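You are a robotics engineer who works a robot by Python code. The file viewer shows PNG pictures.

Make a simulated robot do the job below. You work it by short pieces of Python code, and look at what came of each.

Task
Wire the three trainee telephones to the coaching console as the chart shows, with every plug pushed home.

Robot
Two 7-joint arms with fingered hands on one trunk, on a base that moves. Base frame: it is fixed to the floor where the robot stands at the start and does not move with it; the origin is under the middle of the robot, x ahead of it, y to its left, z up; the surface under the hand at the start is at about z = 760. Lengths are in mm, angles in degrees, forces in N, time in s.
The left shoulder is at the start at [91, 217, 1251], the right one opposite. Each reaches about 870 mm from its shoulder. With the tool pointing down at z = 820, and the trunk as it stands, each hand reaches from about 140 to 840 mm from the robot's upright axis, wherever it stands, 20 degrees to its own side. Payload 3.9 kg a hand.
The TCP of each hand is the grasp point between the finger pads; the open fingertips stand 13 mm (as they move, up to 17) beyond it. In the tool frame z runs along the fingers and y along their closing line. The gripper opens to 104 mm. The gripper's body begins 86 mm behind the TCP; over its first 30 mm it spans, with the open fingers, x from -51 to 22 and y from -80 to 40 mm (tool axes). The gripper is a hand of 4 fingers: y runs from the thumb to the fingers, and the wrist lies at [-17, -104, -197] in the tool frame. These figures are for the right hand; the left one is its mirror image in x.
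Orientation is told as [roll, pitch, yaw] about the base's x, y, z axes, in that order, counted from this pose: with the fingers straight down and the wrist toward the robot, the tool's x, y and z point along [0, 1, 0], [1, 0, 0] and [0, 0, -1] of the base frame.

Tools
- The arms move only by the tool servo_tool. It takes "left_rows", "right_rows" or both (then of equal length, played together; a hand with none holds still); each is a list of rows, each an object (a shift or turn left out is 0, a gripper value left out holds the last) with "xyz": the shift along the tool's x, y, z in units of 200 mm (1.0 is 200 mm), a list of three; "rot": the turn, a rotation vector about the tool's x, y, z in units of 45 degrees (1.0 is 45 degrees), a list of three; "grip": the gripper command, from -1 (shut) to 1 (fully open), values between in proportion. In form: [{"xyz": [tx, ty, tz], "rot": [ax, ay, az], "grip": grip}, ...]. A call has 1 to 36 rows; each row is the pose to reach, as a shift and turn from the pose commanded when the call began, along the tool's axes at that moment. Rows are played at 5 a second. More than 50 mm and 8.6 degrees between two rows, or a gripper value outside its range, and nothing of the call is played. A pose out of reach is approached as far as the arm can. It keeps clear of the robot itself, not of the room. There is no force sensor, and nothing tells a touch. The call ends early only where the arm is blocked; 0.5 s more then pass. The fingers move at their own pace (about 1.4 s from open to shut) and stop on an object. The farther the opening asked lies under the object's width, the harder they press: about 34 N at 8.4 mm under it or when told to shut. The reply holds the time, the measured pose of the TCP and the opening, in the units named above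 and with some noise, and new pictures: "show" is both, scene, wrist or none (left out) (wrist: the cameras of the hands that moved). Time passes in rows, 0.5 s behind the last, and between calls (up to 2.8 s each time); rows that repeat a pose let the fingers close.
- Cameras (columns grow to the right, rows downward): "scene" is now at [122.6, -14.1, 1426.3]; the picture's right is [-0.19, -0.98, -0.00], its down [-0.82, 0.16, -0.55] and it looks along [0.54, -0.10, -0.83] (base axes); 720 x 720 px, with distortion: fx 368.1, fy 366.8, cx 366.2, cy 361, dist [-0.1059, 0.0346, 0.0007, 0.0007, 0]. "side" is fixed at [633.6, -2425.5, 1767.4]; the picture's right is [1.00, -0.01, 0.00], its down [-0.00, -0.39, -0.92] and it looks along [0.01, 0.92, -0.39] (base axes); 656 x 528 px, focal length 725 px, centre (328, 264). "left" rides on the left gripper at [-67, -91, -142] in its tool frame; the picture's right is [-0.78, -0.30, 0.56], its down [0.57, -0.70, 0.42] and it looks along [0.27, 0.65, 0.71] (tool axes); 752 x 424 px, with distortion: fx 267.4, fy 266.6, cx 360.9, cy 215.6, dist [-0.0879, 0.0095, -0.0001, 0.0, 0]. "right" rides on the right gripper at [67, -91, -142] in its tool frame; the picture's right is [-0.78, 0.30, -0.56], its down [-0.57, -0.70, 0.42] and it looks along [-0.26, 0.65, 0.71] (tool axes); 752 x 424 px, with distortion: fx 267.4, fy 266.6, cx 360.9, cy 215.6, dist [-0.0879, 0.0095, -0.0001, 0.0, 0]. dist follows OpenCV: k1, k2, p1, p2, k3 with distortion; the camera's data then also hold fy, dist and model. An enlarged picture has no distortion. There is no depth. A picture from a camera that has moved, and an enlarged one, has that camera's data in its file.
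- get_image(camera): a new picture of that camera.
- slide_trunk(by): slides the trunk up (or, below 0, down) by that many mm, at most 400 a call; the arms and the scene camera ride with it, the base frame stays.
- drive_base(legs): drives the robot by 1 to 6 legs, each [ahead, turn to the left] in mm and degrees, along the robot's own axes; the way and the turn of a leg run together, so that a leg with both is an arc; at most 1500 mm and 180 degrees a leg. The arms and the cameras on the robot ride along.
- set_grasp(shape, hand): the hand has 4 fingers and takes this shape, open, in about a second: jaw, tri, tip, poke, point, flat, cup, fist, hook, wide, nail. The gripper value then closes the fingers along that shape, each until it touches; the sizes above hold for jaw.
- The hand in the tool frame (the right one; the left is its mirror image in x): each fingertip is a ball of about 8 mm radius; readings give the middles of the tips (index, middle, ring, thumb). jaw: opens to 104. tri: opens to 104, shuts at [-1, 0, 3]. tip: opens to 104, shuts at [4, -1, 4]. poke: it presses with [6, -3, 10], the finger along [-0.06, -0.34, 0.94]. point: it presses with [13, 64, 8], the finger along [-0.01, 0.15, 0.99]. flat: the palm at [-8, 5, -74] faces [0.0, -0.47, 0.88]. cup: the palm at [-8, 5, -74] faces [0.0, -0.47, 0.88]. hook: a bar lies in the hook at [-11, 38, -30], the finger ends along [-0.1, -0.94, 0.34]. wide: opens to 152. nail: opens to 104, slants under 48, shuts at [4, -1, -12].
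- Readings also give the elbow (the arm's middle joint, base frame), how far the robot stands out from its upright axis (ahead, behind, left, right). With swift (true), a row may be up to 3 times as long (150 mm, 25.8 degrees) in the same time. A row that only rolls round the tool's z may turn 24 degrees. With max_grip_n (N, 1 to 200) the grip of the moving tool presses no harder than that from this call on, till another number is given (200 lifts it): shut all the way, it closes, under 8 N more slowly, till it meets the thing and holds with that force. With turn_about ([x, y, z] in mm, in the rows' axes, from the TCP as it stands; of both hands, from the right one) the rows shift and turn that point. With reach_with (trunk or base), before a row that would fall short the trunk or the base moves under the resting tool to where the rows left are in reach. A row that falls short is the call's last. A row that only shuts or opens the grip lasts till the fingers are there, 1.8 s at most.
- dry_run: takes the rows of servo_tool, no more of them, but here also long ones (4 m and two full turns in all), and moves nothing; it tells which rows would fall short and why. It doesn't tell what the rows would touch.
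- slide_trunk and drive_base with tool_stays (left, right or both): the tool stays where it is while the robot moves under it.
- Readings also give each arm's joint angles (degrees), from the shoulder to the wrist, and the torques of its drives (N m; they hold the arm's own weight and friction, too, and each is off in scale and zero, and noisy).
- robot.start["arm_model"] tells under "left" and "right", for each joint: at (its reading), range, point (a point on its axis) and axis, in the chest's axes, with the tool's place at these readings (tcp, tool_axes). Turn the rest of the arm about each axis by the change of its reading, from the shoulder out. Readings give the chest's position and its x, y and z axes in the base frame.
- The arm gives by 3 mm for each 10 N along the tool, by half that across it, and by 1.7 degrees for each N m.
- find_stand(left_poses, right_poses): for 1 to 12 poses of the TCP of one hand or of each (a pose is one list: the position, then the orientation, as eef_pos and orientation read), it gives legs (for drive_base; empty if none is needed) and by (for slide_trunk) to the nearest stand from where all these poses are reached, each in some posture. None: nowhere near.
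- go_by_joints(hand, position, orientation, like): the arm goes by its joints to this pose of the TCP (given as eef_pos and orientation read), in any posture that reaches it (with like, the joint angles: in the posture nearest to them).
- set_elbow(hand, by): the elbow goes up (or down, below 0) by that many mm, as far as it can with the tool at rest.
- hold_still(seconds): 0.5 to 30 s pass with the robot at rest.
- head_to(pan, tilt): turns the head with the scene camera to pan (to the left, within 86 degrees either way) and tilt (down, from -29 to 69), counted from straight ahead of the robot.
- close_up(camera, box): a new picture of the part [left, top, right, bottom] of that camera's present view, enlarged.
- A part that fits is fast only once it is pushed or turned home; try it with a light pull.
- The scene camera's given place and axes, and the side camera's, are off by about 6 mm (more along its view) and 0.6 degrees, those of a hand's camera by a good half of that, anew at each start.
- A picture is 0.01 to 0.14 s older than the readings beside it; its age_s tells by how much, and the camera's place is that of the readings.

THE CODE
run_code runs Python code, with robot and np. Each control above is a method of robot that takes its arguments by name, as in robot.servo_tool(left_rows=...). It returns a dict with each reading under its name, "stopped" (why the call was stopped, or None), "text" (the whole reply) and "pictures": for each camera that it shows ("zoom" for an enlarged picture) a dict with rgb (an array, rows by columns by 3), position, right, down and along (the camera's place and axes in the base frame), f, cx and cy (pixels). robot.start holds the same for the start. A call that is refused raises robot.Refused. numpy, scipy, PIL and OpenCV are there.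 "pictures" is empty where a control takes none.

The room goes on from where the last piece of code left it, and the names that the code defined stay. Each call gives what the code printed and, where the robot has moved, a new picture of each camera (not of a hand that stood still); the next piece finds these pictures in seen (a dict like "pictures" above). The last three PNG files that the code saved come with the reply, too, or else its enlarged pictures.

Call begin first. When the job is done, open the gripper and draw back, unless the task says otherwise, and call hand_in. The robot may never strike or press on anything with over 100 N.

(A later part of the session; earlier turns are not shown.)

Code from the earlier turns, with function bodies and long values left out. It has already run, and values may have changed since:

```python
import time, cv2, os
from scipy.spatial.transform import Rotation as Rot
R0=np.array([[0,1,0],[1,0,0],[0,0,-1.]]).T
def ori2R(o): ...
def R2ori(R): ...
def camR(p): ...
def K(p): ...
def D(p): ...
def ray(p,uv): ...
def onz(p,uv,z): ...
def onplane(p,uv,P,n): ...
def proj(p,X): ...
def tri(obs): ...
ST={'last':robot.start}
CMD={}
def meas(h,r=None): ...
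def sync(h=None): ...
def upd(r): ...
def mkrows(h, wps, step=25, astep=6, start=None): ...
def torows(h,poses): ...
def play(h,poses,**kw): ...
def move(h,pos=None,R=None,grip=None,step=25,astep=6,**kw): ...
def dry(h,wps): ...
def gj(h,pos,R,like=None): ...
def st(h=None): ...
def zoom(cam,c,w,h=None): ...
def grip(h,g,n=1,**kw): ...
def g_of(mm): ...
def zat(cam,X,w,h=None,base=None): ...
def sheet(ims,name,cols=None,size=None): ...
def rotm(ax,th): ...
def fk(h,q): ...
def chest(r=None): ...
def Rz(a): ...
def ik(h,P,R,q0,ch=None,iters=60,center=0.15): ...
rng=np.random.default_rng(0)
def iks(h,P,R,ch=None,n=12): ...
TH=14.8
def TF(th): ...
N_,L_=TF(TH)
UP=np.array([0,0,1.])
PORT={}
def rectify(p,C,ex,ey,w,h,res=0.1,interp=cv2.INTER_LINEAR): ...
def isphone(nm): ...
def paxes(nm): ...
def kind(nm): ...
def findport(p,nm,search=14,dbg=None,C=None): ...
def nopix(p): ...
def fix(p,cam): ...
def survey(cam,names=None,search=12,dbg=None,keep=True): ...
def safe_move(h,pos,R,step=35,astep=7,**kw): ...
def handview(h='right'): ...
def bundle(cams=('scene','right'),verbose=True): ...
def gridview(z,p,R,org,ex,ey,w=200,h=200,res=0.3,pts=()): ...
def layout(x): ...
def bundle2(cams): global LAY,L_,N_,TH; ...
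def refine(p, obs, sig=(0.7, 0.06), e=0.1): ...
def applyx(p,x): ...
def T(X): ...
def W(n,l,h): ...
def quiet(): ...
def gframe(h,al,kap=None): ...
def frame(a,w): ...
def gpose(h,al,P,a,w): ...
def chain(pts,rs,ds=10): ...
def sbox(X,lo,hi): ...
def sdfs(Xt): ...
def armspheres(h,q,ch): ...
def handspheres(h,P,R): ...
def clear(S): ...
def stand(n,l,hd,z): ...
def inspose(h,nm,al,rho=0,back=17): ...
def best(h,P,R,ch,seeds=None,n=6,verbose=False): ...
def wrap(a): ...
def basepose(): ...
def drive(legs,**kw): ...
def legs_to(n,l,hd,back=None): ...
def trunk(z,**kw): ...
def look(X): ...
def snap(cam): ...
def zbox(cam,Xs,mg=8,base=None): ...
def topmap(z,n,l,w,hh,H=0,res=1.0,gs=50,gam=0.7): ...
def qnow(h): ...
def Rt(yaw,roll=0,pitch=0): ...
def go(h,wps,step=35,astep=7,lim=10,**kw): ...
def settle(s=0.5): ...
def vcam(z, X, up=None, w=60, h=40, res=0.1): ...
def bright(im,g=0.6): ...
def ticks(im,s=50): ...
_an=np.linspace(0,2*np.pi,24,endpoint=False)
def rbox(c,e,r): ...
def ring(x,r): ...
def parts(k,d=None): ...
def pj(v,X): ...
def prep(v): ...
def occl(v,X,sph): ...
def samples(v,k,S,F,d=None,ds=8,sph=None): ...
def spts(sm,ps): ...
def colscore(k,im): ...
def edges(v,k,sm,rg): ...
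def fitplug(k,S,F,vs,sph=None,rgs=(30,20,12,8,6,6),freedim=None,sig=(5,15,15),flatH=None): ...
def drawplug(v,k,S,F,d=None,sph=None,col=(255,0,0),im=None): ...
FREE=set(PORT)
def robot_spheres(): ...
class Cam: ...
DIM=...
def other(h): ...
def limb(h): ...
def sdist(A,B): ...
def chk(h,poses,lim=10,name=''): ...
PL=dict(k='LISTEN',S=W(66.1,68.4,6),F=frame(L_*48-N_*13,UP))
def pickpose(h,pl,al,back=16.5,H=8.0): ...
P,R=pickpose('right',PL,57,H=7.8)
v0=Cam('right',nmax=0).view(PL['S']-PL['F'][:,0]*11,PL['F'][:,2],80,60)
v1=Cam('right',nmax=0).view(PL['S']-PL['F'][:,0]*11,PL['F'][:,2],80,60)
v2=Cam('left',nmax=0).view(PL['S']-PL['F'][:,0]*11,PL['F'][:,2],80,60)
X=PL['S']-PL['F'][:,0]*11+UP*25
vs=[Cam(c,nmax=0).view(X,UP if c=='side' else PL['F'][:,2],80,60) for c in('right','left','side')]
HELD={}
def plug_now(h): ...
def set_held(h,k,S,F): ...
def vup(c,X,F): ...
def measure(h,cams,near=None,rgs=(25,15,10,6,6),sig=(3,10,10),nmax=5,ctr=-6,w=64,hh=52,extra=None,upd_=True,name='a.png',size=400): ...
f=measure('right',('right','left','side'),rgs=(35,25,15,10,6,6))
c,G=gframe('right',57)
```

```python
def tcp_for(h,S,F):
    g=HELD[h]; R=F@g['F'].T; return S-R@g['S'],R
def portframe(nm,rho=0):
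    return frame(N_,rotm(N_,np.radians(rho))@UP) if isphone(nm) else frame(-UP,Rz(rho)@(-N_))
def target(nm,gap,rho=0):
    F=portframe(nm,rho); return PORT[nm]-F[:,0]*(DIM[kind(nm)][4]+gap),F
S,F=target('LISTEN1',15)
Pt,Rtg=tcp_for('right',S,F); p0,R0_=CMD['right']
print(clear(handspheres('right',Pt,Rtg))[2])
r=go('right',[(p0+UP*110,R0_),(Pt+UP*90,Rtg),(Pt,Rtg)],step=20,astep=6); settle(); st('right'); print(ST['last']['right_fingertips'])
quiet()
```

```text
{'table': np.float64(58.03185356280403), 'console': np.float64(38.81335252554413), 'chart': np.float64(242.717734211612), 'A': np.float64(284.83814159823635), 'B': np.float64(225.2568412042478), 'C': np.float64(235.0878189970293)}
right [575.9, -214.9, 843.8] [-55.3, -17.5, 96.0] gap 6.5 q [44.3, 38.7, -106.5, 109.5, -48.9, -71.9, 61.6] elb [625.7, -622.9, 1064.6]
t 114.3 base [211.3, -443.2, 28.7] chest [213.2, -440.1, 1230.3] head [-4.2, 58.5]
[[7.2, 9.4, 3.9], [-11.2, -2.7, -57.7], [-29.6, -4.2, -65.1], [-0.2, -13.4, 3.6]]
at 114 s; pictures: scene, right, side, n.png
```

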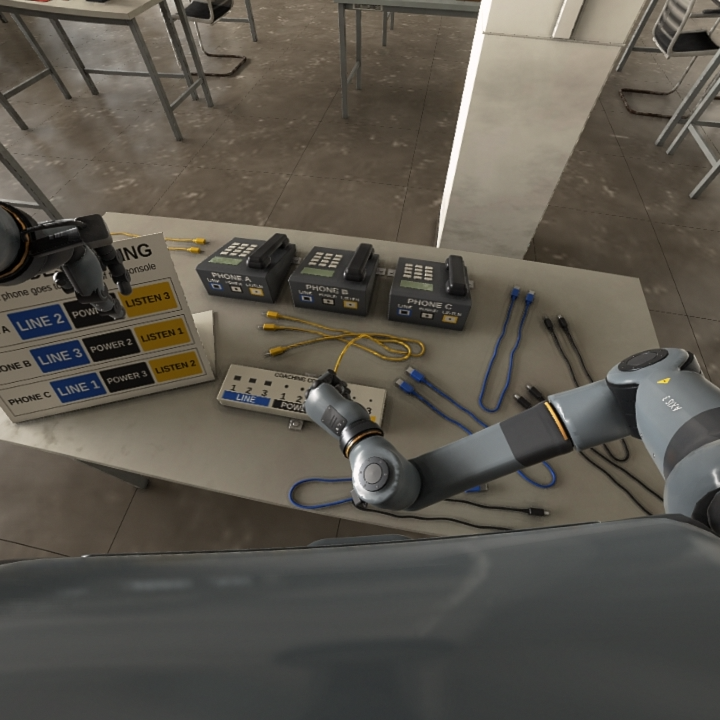

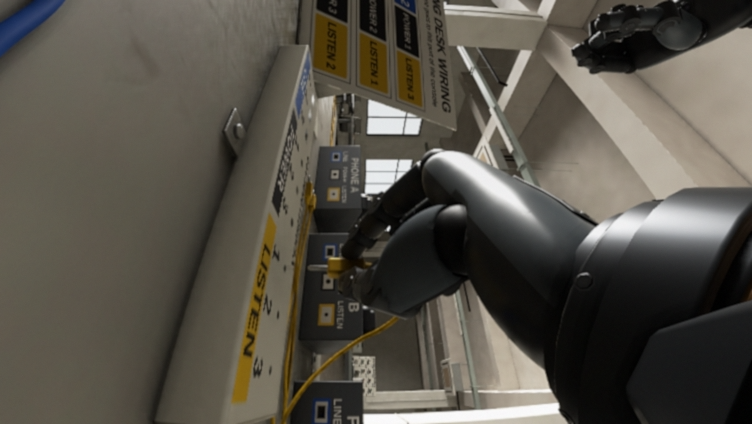

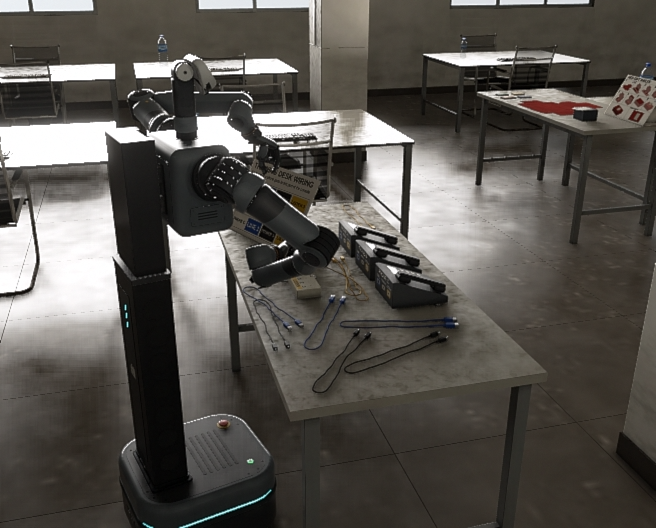

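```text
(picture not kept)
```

```python
MOUNT={}
for h in('left','right'):
    p,R=meas(h); b=snap(h); MOUNT[h]=(R.T@(b['position']-p),R.T@camR(b),nopix(b)); print(h,MOUNT[h][0])
def camat(h,P,R):
    t,M,b=MOUNT[h]; v=dict(b); v['position']=P+R@t; v['right'],v['down'],v['along']=(R@M).T; return v
def tipspheres(h,P,R):
    s=1 if h=='right' else -1; t=np.array([[s*8,16,4,10],[0,-18,3,10],[s*9,21,-3,9],[0,-22,-7,10]],float); t[:,:3]=t[:,:3]@R.T+P; return t
def find_observer(ho,Xs,nrm,odirs,work,n=4000,dist=(170,330),keep=6,minclr=25):
    # Xs: points to be seen; nrm: face normal; odirs: view directions of the other cameras; work: spheres of the working arm
    X=Xs[0]; t,M,b=MOUNT[ho]; hd=basepose()[1]; cand=[]; s=1 if ho=='left' else -1; p0,R00=CMD[ho]
    wk=work.copy(); wk[:,3]+=1
    for i in range(n):
        R=Rz(hd+rng.uniform(-110,110))@Rot.from_euler('xy',[rng.uniform(-60,60),rng.uniform(-75,25)],degrees=True).as_matrix()@R0
        d=np.array([s*rng.uniform(0.1,1.0),rng.uniform(-0.55,0.55),1]); d=R@M@(d/np.linalg.norm(d)); ds=rng.uniform(*dist)
        el=-d@nrm
        if not 0.2<el<0.8: continue
        A=np.eye(3)*1e-3+(np.eye(3)-np.outer(d,d))*(220/ds)**2
        for o in odirs: A+=np.eye(3)-np.outer(o,o)
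        sc=np.sqrt(np.linalg.eigvalsh(A)[0])
        if sc<0.45: continue
        P=X-d*ds-R@t; Hs=np.concatenate([handspheres(ho,P,R),tipspheres(ho,P,R)]); v=dict(position=X-d*ds)
        if occl(v,Xs,np.concatenate([wk,Hs])).any(): continue
        if clear(Hs)[0]<minclr or sdist(Hs,work)<minclr+10: continue
        line=X+np.linspace(0.04,1,30)[:,None]*(v['position']-X)
        if min(x.min() for x in sdfs(T(line)).values())<1: continue
        cand.append((min(sc,0.9)-np.degrees(Rot.from_matrix(R00.T@R).magnitude())/500,P,R,d,ds))
    cand.sort(key=lambda c:-c[0]); out=[]
    for sc,P,R,d,ds in cand[:60]:
        q,err,m,pts=ik(ho,P,R,qnow(ho),iters=40)
        if err>3 or m<8: continue
        As=armspheres(ho,q,chest())
        if clear(As)[0]<minclr+15 or sdist(As,work)<minclr+20 or occl(dict(position=X-d*ds),Xs,As).any(): continue
        out.append((sc+min(m,25)/150,P,R,q,d,ds))
    out.sort(key=lambda c:-c[0])
    for o in out[:keep]: print('obs %.2f'%o[0],T(o[1]).round(),(R2ori(o[2])-[0,0,TH]).round(),'cam',T(X-o[4]*o[5]).round(),o[3].round())
    return out[:keep]
def unit(v): return v/np.linalg.norm(v)
nm='LISTEN1'; S,F=target(nm,2); Pw,Rw=tcp_for('right',S,F); qw=ik('right',Pw,Rw,qnow('right'),iters=10,center=0)[0]
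work=np.concatenate([handspheres('right',Pw,Rw),tipspheres('right',Pw,Rw),armspheres('right',qw,chest())])
t0=time.time()
ob=find_observer('left',np.array([PORT[nm],S+F[:,0]*5]),UP,[unit(PORT[nm]-camat('right',Pw,Rw)['position'])],work); print(time.time()-t0)
```

```text
left [ -70.52  -90.45 -143.47]
right [  64.87  -93.03 -145.74]
obs 0.85 [ 75. -92. 119.] [24. 24. 45.] cam [ 133. -207.  250.] [  93.   18. -105.   63.  -86.   83.  -99.]
obs 0.82 [ 91. -41. 120.] [37. 23. 47.] cam [ 159. -178.  222.] [  91.   12. -108.   48.  -87.   92. -114.]
obs 0.82 [ 37. -49. 190.] [ 45. -17.  45.] cam [  72. -229.  211.] [ 112.   -1. -123.   68.  -87.  105.  -80.]
obs 0.82 [ -17. -224.   92.] [ 24.  14. 121.] cam [ 120. -215.  214.] [  87.    6. -104.   59.  -63.   88.  -20.]
obs 0.80 [121. -98. 140.] [57. 19.  7.] cam [  62. -265.  186.] [  98.   -5. -112.   47. -106.   90. -141.]
obs 0.80 [ 84.  63. 124.] [ 20. -36. -58.] cam [-87. 118. 159.] [  52.   74.  -82.   98. -148.  -24. -156.]
2.8586983680725098
at 114 s; pictures: none, as the robot has not moved
```

```python
o=ob[5]
r=go('left',[(o[1]+UP*80,o[2]),(o[1],o[2])]); settle(); st('left')
if r is not None:
    f=measure('right',('right','left'),near=PORT['LISTEN1'],ctr=2)
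    def report(f,nm):
        k=f['k']; F=portframe(nm); tip=f['S']+f['F'][:,0]*DIM[k][4]; e=F.T@(tip-PORT[nm]); a=F.T@f['F'][:,0]
        roll=np.degrees(np.arctan2(f['F'][:,1]@F[:,2],f['F'][:,1]@F[:,1]))
        print(nm,'tip depth %.2f  lateral %.2f %.2f  tilt %.1f %.1f roll %.1f  shoulder gap %.2f'%(e[0],e[1],e[2],np.degrees(np.arcsin(a[1])),np.degrees(np.arcsin(a[2])),roll,-(f['S']-PORT[nm])@F[:,0])); return e
    report(f,'LISTEN1')
```

```text
left [626.5, -63.1, 884.9] [20.1, -36.2, -43.1] gap 22.8 q [47.0, 74.7, -75.3, 99.3, -155.0, -22.2, -150.4] elb [181.4, 79.7, 1189.3]
t 118.7 base [211.3, -443.2, 28.7] chest [214.0, -442.2, 1228.1] head [-4.2, 58.5]
right located on ['LISTEN1', 'LISTEN2', 'POWER3', 'LISTEN3', 'POWER2'] [0.2 0.1 0. ] maxres 0.04
left located on ['LISTEN1', 'POWER3', 'POWER2'] [ 0.2 -0.4  0.6] maxres 0.06
shift in plug axes [-1.21 -0.13 -0.07] turn [3.5 2.6 1.9] [(62, 0.6), (47, 0.6)]
LISTEN1 tip depth -16.23  lateral 0.32 -0.68  tilt 1.9 -2.6 roll 3.5  shoulder gap 29.71
at 119 s; pictures: scene, left, side, a.png
```

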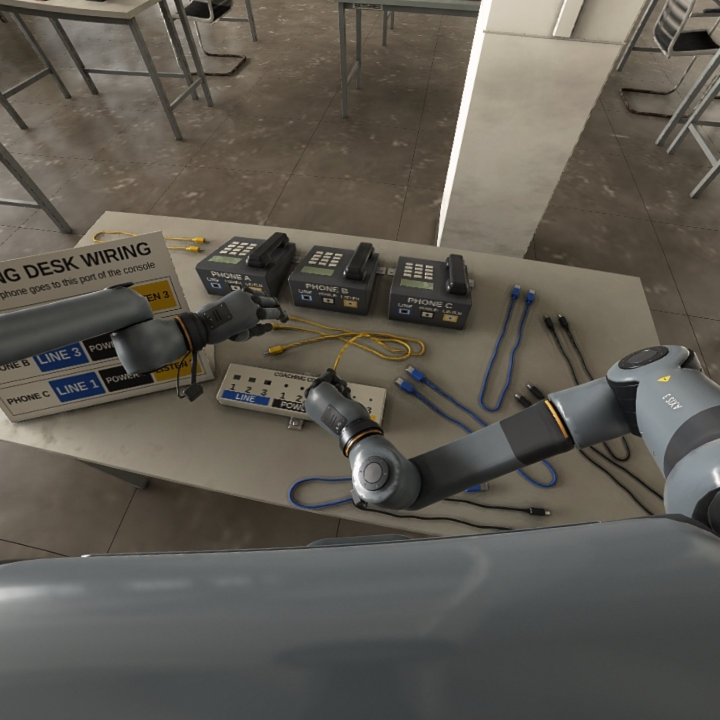

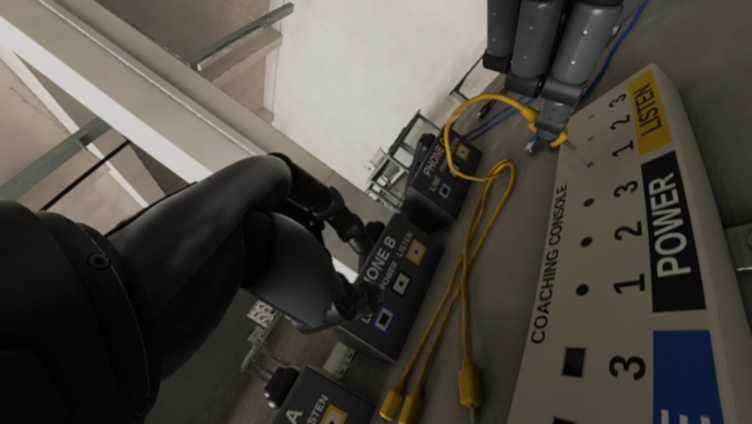

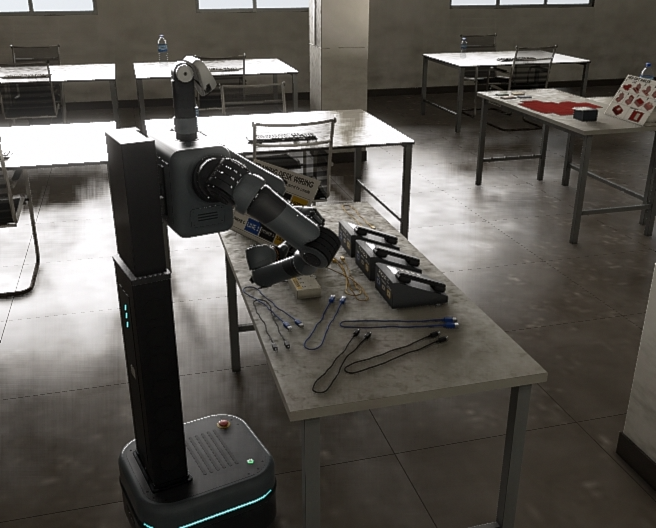

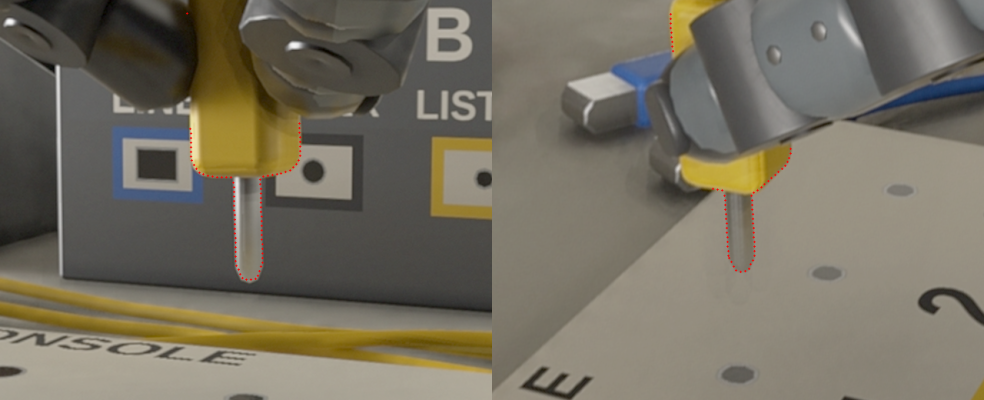

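```python
def place(h,nm,gap,rho=0,step=4,astep=3,off=(0,0),**kw):
    S,F=target(nm,gap,rho); F0=portframe(nm); S=S+F0[:,1]*off[0]+F0[:,2]*off[1]
    P,R=tcp_for(h,S,F); r=move(h,P,R,step=step,astep=astep,**kw); return r
def markport(f,nm,name='a.png',size=400):
    ex,ey,_=paxes(nm); k=kind(nm)
    pts=[PORT[nm]+ex*np.cos(t)*{'POWER':3.4,'LISTEN':2.4}[k]+ey*np.sin(t)*{'POWER':3.4,'LISTEN':2.4}[k] for t in _an[::2]] if k!='LINE' else [PORT[nm]+ex*6.8*i+ey*4.9*j for i in(-1,0,1) for j in(-1,0,1) if i or j]
    for v,im in zip(f['vs'],f['ims']):
        for u in pj(v,np.array(pts)): cv2.circle(im,(int(round(u[0])),int(round(u[1]))),1,(0,255,0),-1)
    if name: sheet(f['ims'],name,size=size)
for it in range(2):
    place('right','LISTEN1',2); settle()
    f=measure('right',('right','left'),near=PORT['LISTEN1'],ctr=2,rgs=(12,8,6,6),w=50,hh=44); e=report(f,'LISTEN1'); markport(f,'LISTEN1')
```

```text
right located on ['LISTEN3', 'BLISTEN', 'BPOWER', 'ALISTEN'] [ 0.1 -0.8 -0.7] maxres 0.08
left located on ['POWER3', 'POWER2', 'POWER1'] [ 0.1 -0.4  0.6] maxres 0.04
shift in plug axes [ 0.18  0.36 -0.59] turn [ 3.3  0.6 -0.1] [(61, 0.3), (43, 0.7)]
LISTEN1 tip depth -1.82  lateral 0.35 -0.73  tilt -0.1 -0.6 roll 3.3  shoulder gap 15.32
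right located on ['LISTEN3', 'BLISTEN', 'BPOWER', 'ALISTEN'] [-0.7  1.1 -0.8] maxres 0.12
left located on ['LISTEN1', 'POWER3', 'POWER2', 'POWER1'] [ 0.1 -0.4  0.7] maxres 0.09
shift in plug axes [ 0.71 -0.17 -0.51] turn [-0.4 -2.   0.5] [(64, 0.3), (50, 0.5)]
LISTEN1 tip depth -1.30  lateral -0.04 -0.03  tilt 0.5 2.0 roll -0.4  shoulder gap 14.79
at 122 s; pictures: scene, right, side, a.png
```

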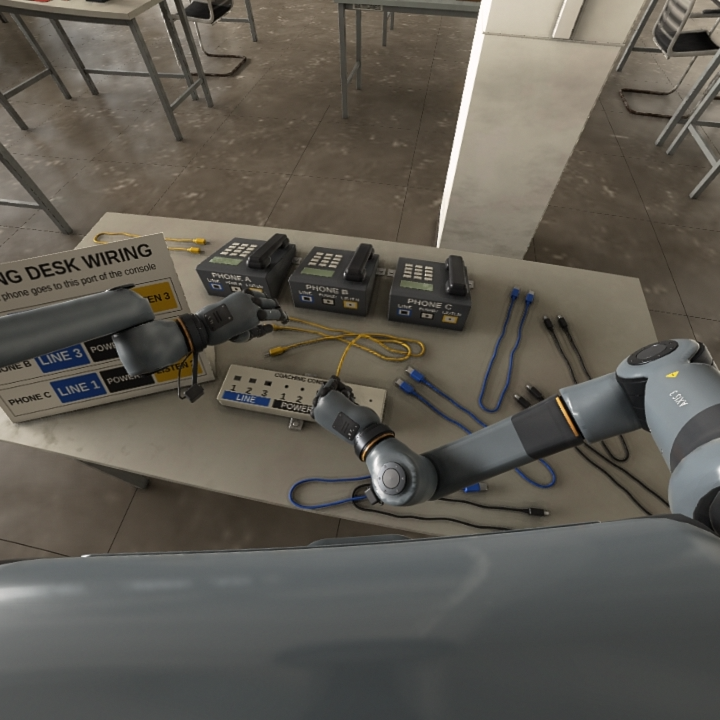

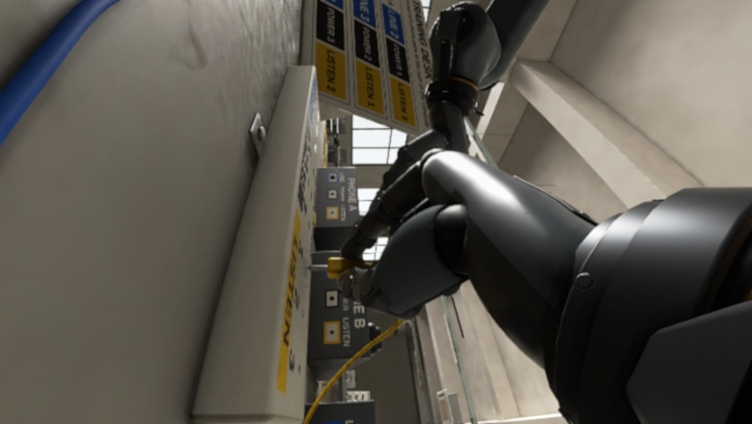

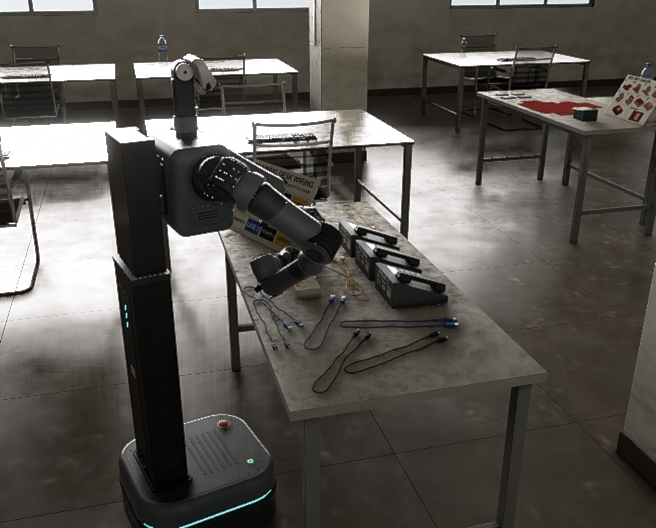

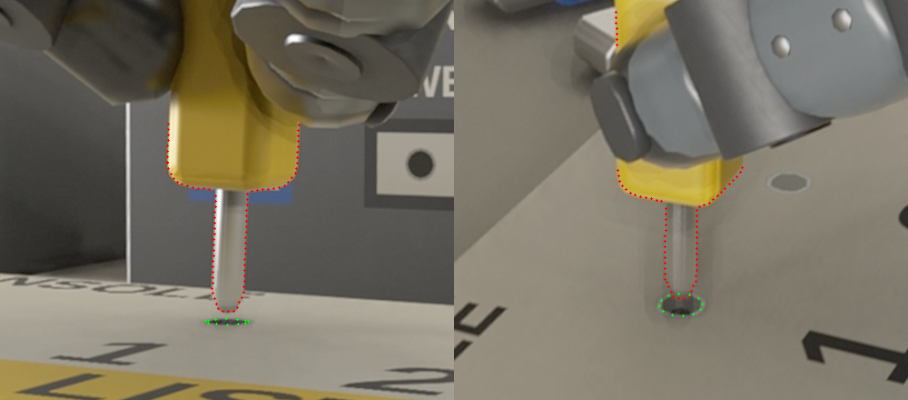

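```python
def push(h,nm,d,step=1.0,**kw):
    p,R=CMD[h]; r=move(h,p+portframe(nm)[:,0]*d,R,step=step,**kw); return r
def outside(nm,m=0.7):
    a=portframe(nm)[:,0]; return lambda X,sm: (X-PORT[nm])@a<-m
tq0=np.array(ST['last']['right_joint torques'])
push('right','LISTEN1',6); settle(); st('right'); print(ST['last']['right_fingertips'],np.array(ST['last']['right_joint torques'])-tq0, meas('right')[0]-CMD['right'][0])
FREE.discard('LISTEN1')
f=measure('right',('right','left'),near=PORT['LISTEN1'],ctr=0,rgs=(20,12,8,6,6),w=50,hh=44,extra=outside('LISTEN1'),upd_=False); e=report(f,'LISTEN1'); markport(f,'LISTEN1')
```

```text
right [575.6, -215.8, 824.4] [-56.4, -20.7, 102.8] gap 6.0 q [45.9, 40.4, -109.9, 104.3, -58.2, -65.8, 71.9] elb [628.5, -628.5, 1073.0]
t 124.3 base [211.3, -443.2, 28.7] chest [213.1, -441.7, 1231.4] head [-4.2, 58.5]
[[8.1, 8.7, 4.3], [-11.2, -2.7, -57.7], [-29.6, -4.2, -65.1], [-0.6, -11.9, 1.9]] [-0.52  0.47 -0.36 -0.53  0.34  0.08  0.  ] [-0.54  0.2   1.26]
right located on ['BLISTEN', 'BPOWER', 'ALISTEN', 'APOWER'] [ 0.2 -0.1  0.8] maxres 0.03
left located on ['POWER3', 'POWER2', 'POWER1', 'LINE3', 'BLISTEN'] [ 0.3 -0.2  1.1] maxres 0.04
shift in plug axes [-1.8  -0.46  0.84] turn [-0.8  3.3  1.9] [(53, 0.4), (43, 0.7)]
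LISTEN1 tip depth 2.87  lateral -0.07 -0.04  tilt 2.4 -1.3 roll -1.2  shoulder gap 10.62
at 124 s; pictures: scene, right, side, a.png
```

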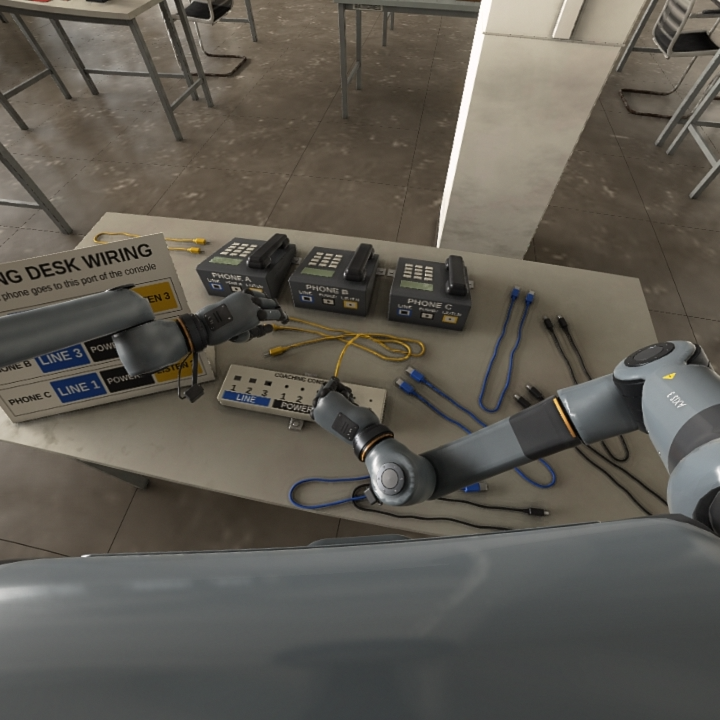

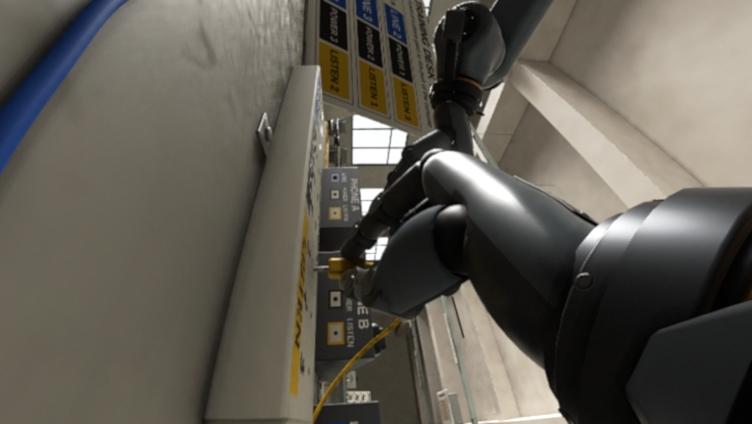

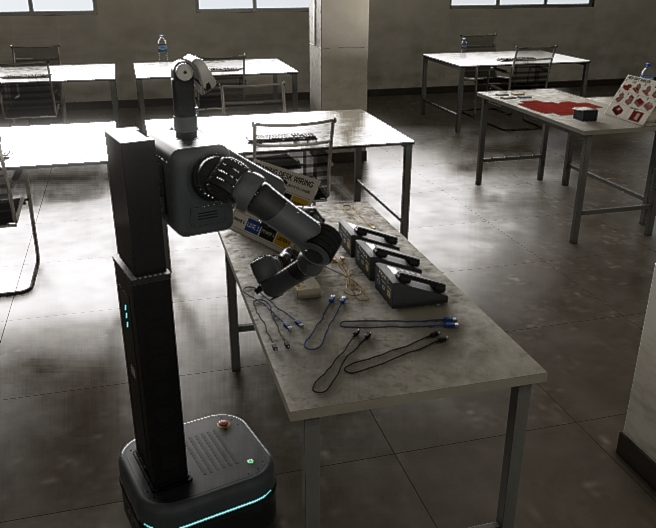

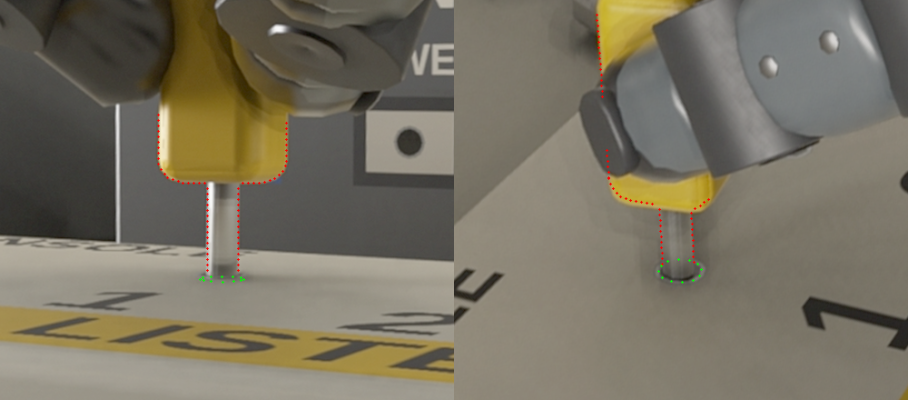

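```python
def force(h,tq0):
    c,C=chest(); p,Q,pts,axs=fk(h,qnow(h)); J=np.cross(axs,(p-pts)/1000); dt=np.array(ST['last'][h+'_joint torques'])-tq0
    wt=np.array([1,1,1.5,1.5,4,4,4.])[:,None]; return C@np.linalg.lstsq(J*wt,dt*wt[:,0],rcond=None)[0]
def inmeas(h,nm,cams,prev,rgs=(25,15,10,6,6),guess=None,name='a.png'):
    keep=dict(HELD[h]); F0=portframe(nm); S,F=plug_now(h)
    if prev is not None:
        d=(S-PORT[nm])@F0[:,0]-prev.get('lag',0) if guess is None else -guess; d=min(d,0); F=prev['F']; S=PORT[nm]+F[:,0]*d
        set_held(h,keep['k'],S,F)
    f=measure(h,cams,near=PORT[nm],ctr=-3,rgs=rgs,w=50,hh=44,extra=outside(nm),upd_=False,name=None,sig=(2,4,4)); HELD[h]=keep
    f['lag']=(plug_now(h)[0]-f['S'])@F0[:,0]; report(f,nm); markport(f,nm,name); print('lag %.1f'%f['lag'],'tcp off',(F0.T@(meas(h)[0]-CMD[h][0])).round(1),'tips',ST['last'][h+'_fingertips'][::3],ST['last'][h+'_finger_gap']); return f
f['lag']=1.8
push('right','LISTEN1',6); settle(); print(force('right',tq0))
f=inmeas('right','LISTEN1',('right','left'),f)
```

```text
[ 0.86 -1.77 -4.1 ]
right located on ['BLISTEN', 'BPOWER', 'ALISTEN', 'APOWER'] [-0.1 -0.2 -1. ] maxres 0.03
left located on ['POWER3', 'POWER2', 'POWER1', 'LINE3', 'BLISTEN'] [ 0.3 -0.2  1.1] maxres 0.04
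shift in plug axes [-1.92  0.38  0.09] turn [-0.8  0.5 -2.7] [(40, 0.4), (20, 0.5)]
LISTEN1 tip depth 6.97  lateral 0.02 -0.16  tilt -0.3 -1.7 roll -2.1  shoulder gap 6.52
lag 3.7 tcp off [-1.2  0.5  0.7] tips [[8.1, 8.7, 4.3], [-0.5, -11.1, 2.0]] 5.7
at 126 s; pictures: scene, right, side, a.png
```

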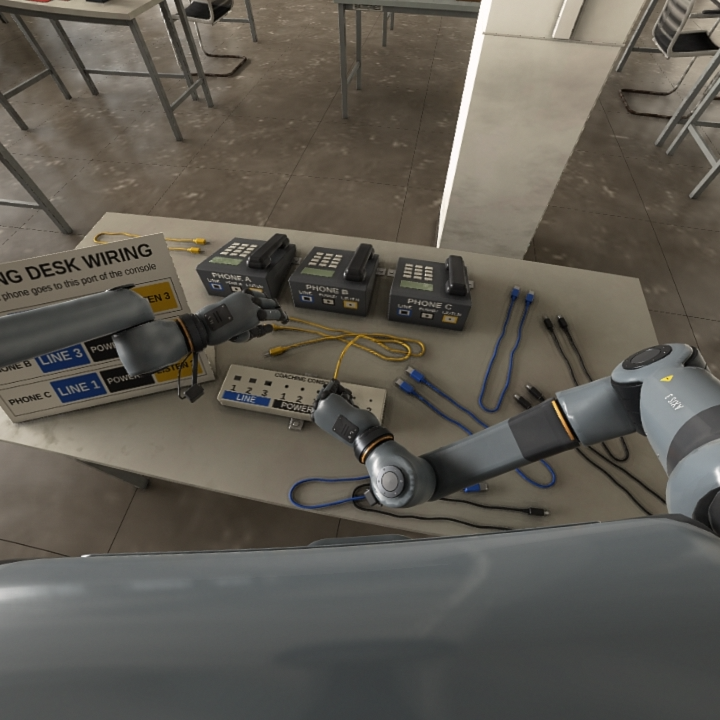

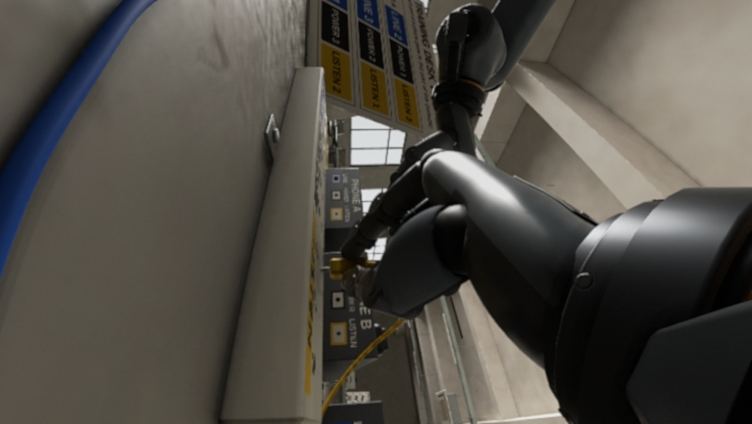

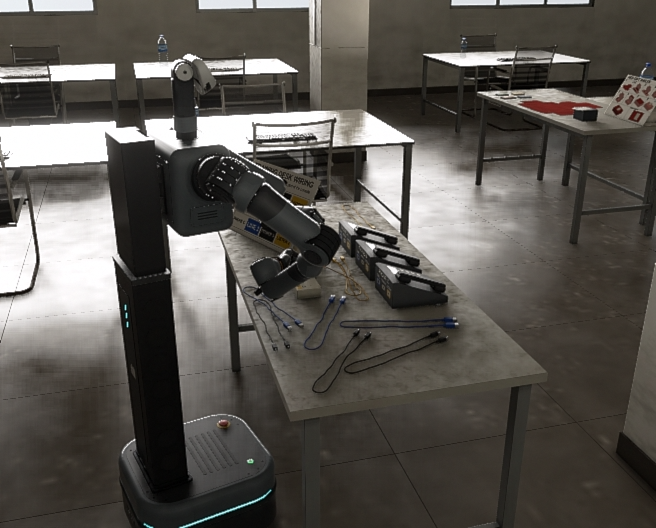

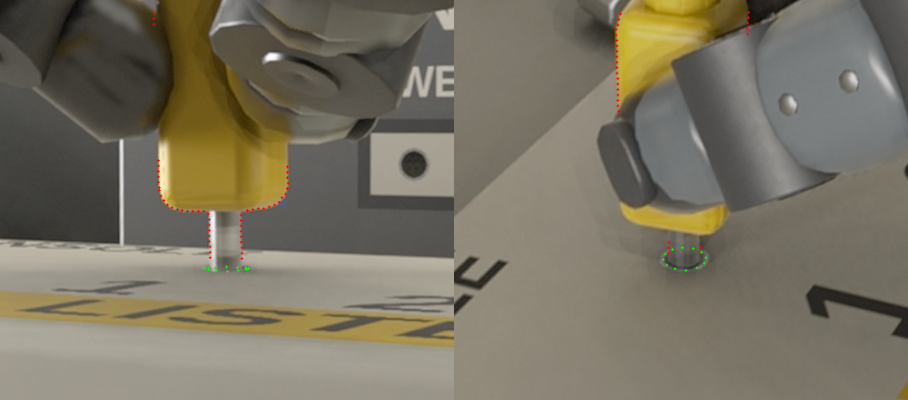

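```python
push('right','LISTEN1',8); settle(); print(force('right',tq0))
f=inmeas('right','LISTEN1',('right','left'),f,guess=1.5)
```

```text
[  0.99   0.84 -13.61]
right located on ['BLISTEN', 'BPOWER', 'ALISTEN', 'APOWER'] [-0.1 -0.4  0.9] maxres 0.04
left located on ['POWER3', 'POWER2', 'POWER1', 'LINE3', 'BLISTEN'] [ 0.2 -0.5  0.6] maxres 0.07
shift in plug axes [-1.96  0.25  0.26] turn [ 0.6  0.4 -0.6] [(32, 0.4), (20, 0.2)]
LISTEN1 tip depth 10.04  lateral 0.06 -0.15  tilt -0.9 -2.1 roll -1.5  shoulder gap 3.45
lag 8.7 tcp off [-5.9  0.9  0.9] tips [[8.1, 8.7, 4.3], [-2.2, -10.8, 1.9]] 5.7
at 129 s; pictures: scene, right, side, a.png
```

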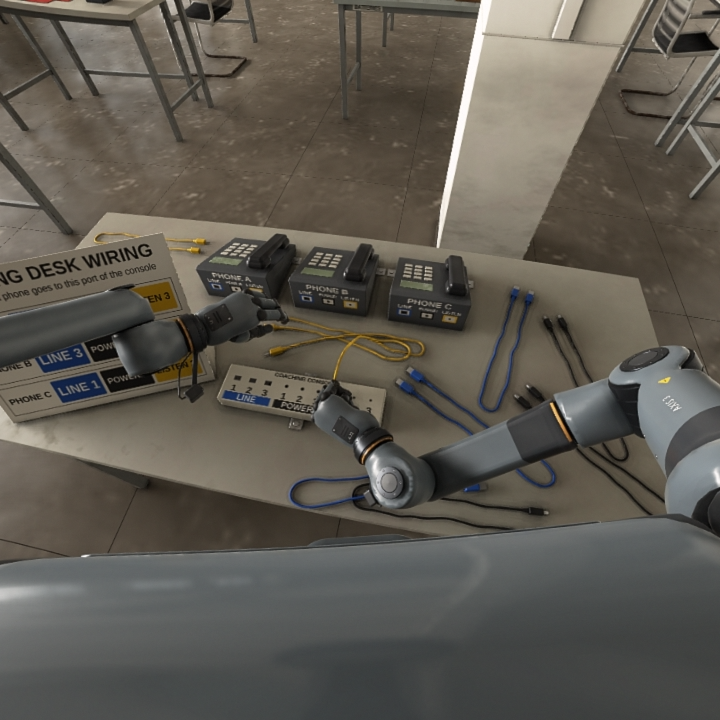

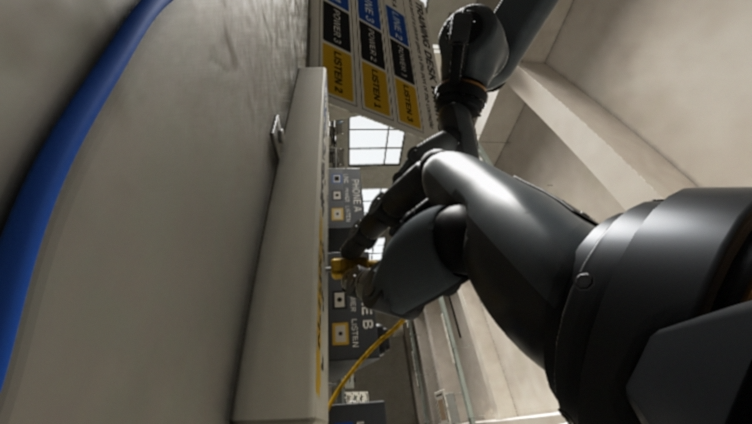

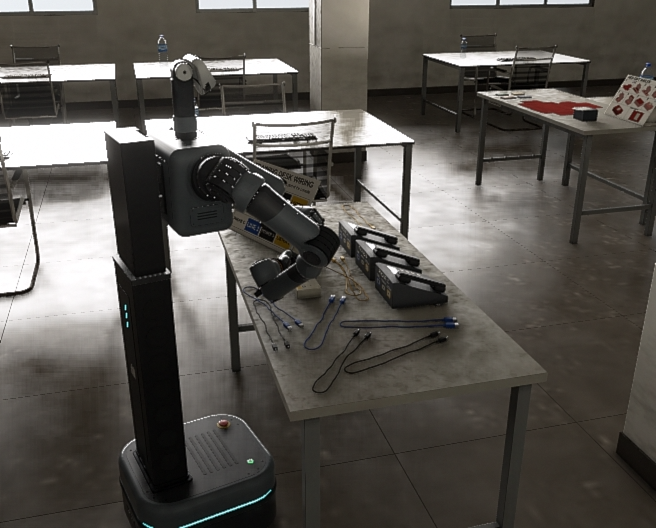

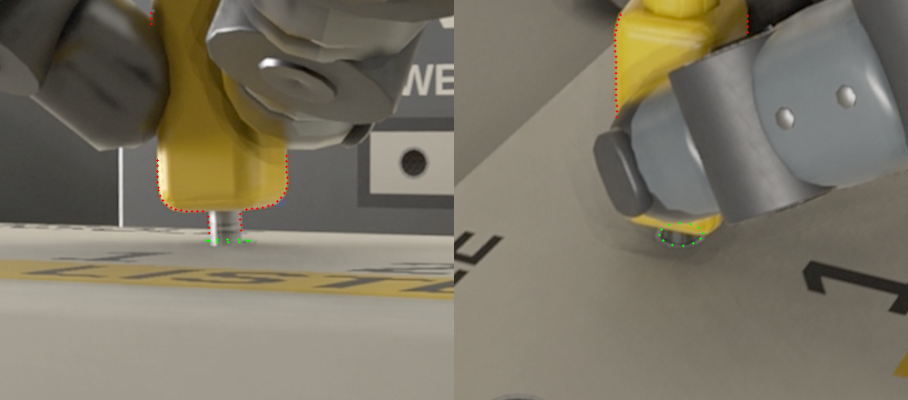

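```python
push('right','LISTEN1',3); settle(); print(force('right',tq0))
f=inmeas('right','LISTEN1',('right','left'),f,guess=2)
```

```text
[  1.16   1.41 -12.27]
right located on ['BLISTEN', 'ALISTEN', 'APOWER', 'ALINE'] [-0.8 -0.2  0.8] maxres 0.03
left located on ['POWER3', 'POWER2', 'POWER1', 'LINE3', 'BLISTEN'] [ 0.2 -0.5  0.6] maxres 0.08
shift in plug axes [2.26 0.15 0.51] turn [ 0.2 -1.5  0.6] [(19, 0.8), (32, 0.4)]
LISTEN1 tip depth 13.78  lateral 0.09 0.35  tilt -0.3 -0.6 roll -1.3  shoulder gap -0.28
lag 7.9 tcp off [-5.   0.6  0.1] tips [[8.1, 8.7, 4.3], [-0.8, -11.4, 2.0]] 6.3
at 130 s; pictures: scene, right, side, a.png
```

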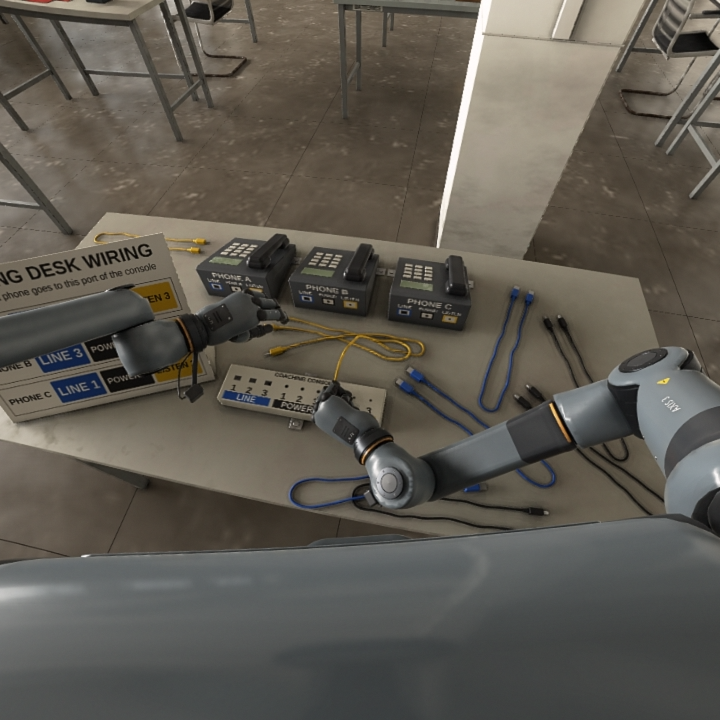

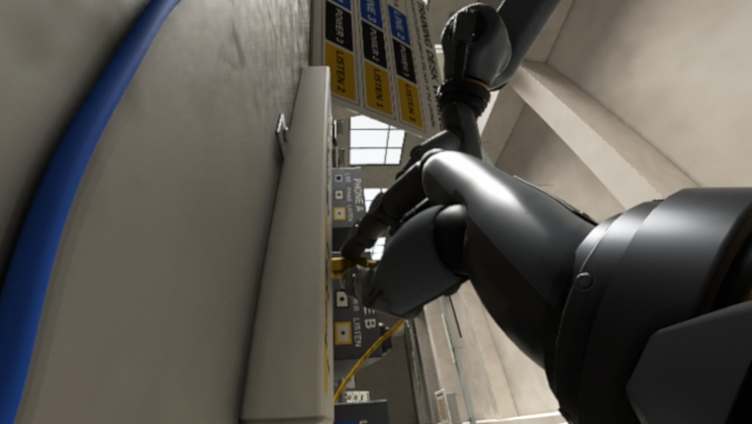

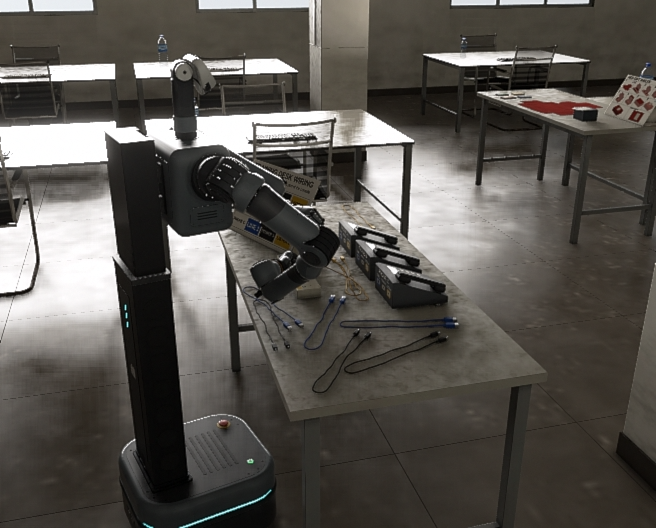

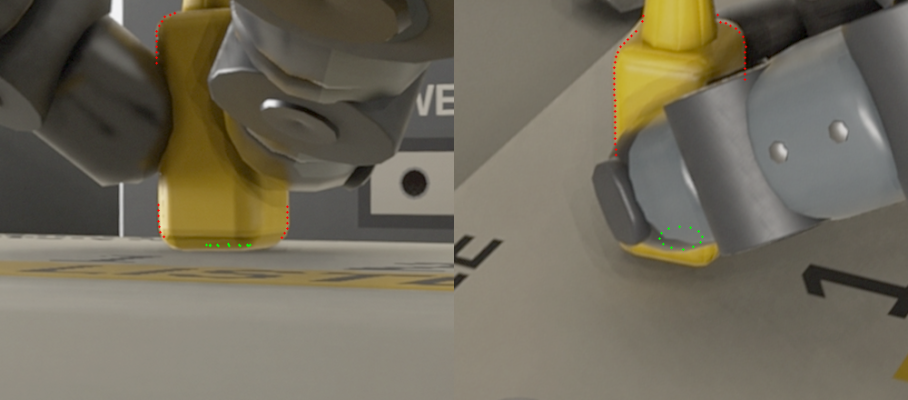

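```python
push('right','LISTEN1',-8.5,step=1.5); settle(); print(force('right',tq0))
f=inmeas('right','LISTEN1',('right','left'),f,guess=0,rgs=(10,6,6),name=None); ims=list(f['ims'])
push('right','LISTEN1',2); grip('right',g_of(22),3); settle(); print(ST['last']['right_fingertips'])
p,R=CMD['right']; move('right',p-N_*25+UP*12,R,step=6); move('right',p-N_*70+UP*60,R,step=15); settle()
def homecheck(nm,cams,F=None,name='a.png',rgs=(12,8,6,6),nmax=5):
    F=portframe(nm) if F is None else F; k=kind(nm); S=PORT[nm]; X=S-F[:,0]*12; sph=robot_spheres()
    vs=[c.view(X,vup(c,X,F),56,52) for c in [Cam(c,X,nmax,verbose=False) for c in cams]]
    for v in vs: v['_mask']=outside(nm)
    f=fitplug(k,S,F,vs,sph,rgs=rgs,sig=(1,2,15)); f['vs']=vs; f['ims']=[drawplug(v,k,f['S'],f['F'],sph=sph) for v in vs]; report(f,nm); print(f['rms']); markport(f,nm,name); return f
f=homecheck('LISTEN1',('right','left'),name=None); sheet(ims+f['ims'],'a.png',size=350)
```

```text
[ 0.61 -1.39  3.06]
right located on ['BLISTEN', 'ALISTEN', 'APOWER'] [-0.1  0.2  1.3] maxres 0.04
left located on ['POWER3', 'POWER2', 'POWER1', 'LINE3', 'BLISTEN'] [-0.2  0.6 -0.7] maxres 0.05
shift in plug axes [ 0.06 -0.09 -0.13] turn [-0.6 -1.   0.1] [(18, 1.0), (22, 0.3)]
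LISTEN1 tip depth 13.56  lateral -0.13 -0.05  tilt -0.2 0.3 roll -1.9  shoulder gap -0.06
lag -0.3 tcp off [ 0.2 -0.6  0.9] tips [[6.2, 7.9, 3.8], [1.0, -13.2, 1.8]] 7.0
[[7.9, 17.4, 3.3], [-11.0, -4.6, -46.2], [-30.3, -7.5, -54.4], [0.1, -19.4, 3.0]]
LISTEN1 tip depth 13.79  lateral 0.02 0.09  tilt 0.3 0.7 roll -2.4  shoulder gap -0.29
[(98, 1.1), (97, 0.5)]
at 138 s; pictures: scene, right, side, a.png
```

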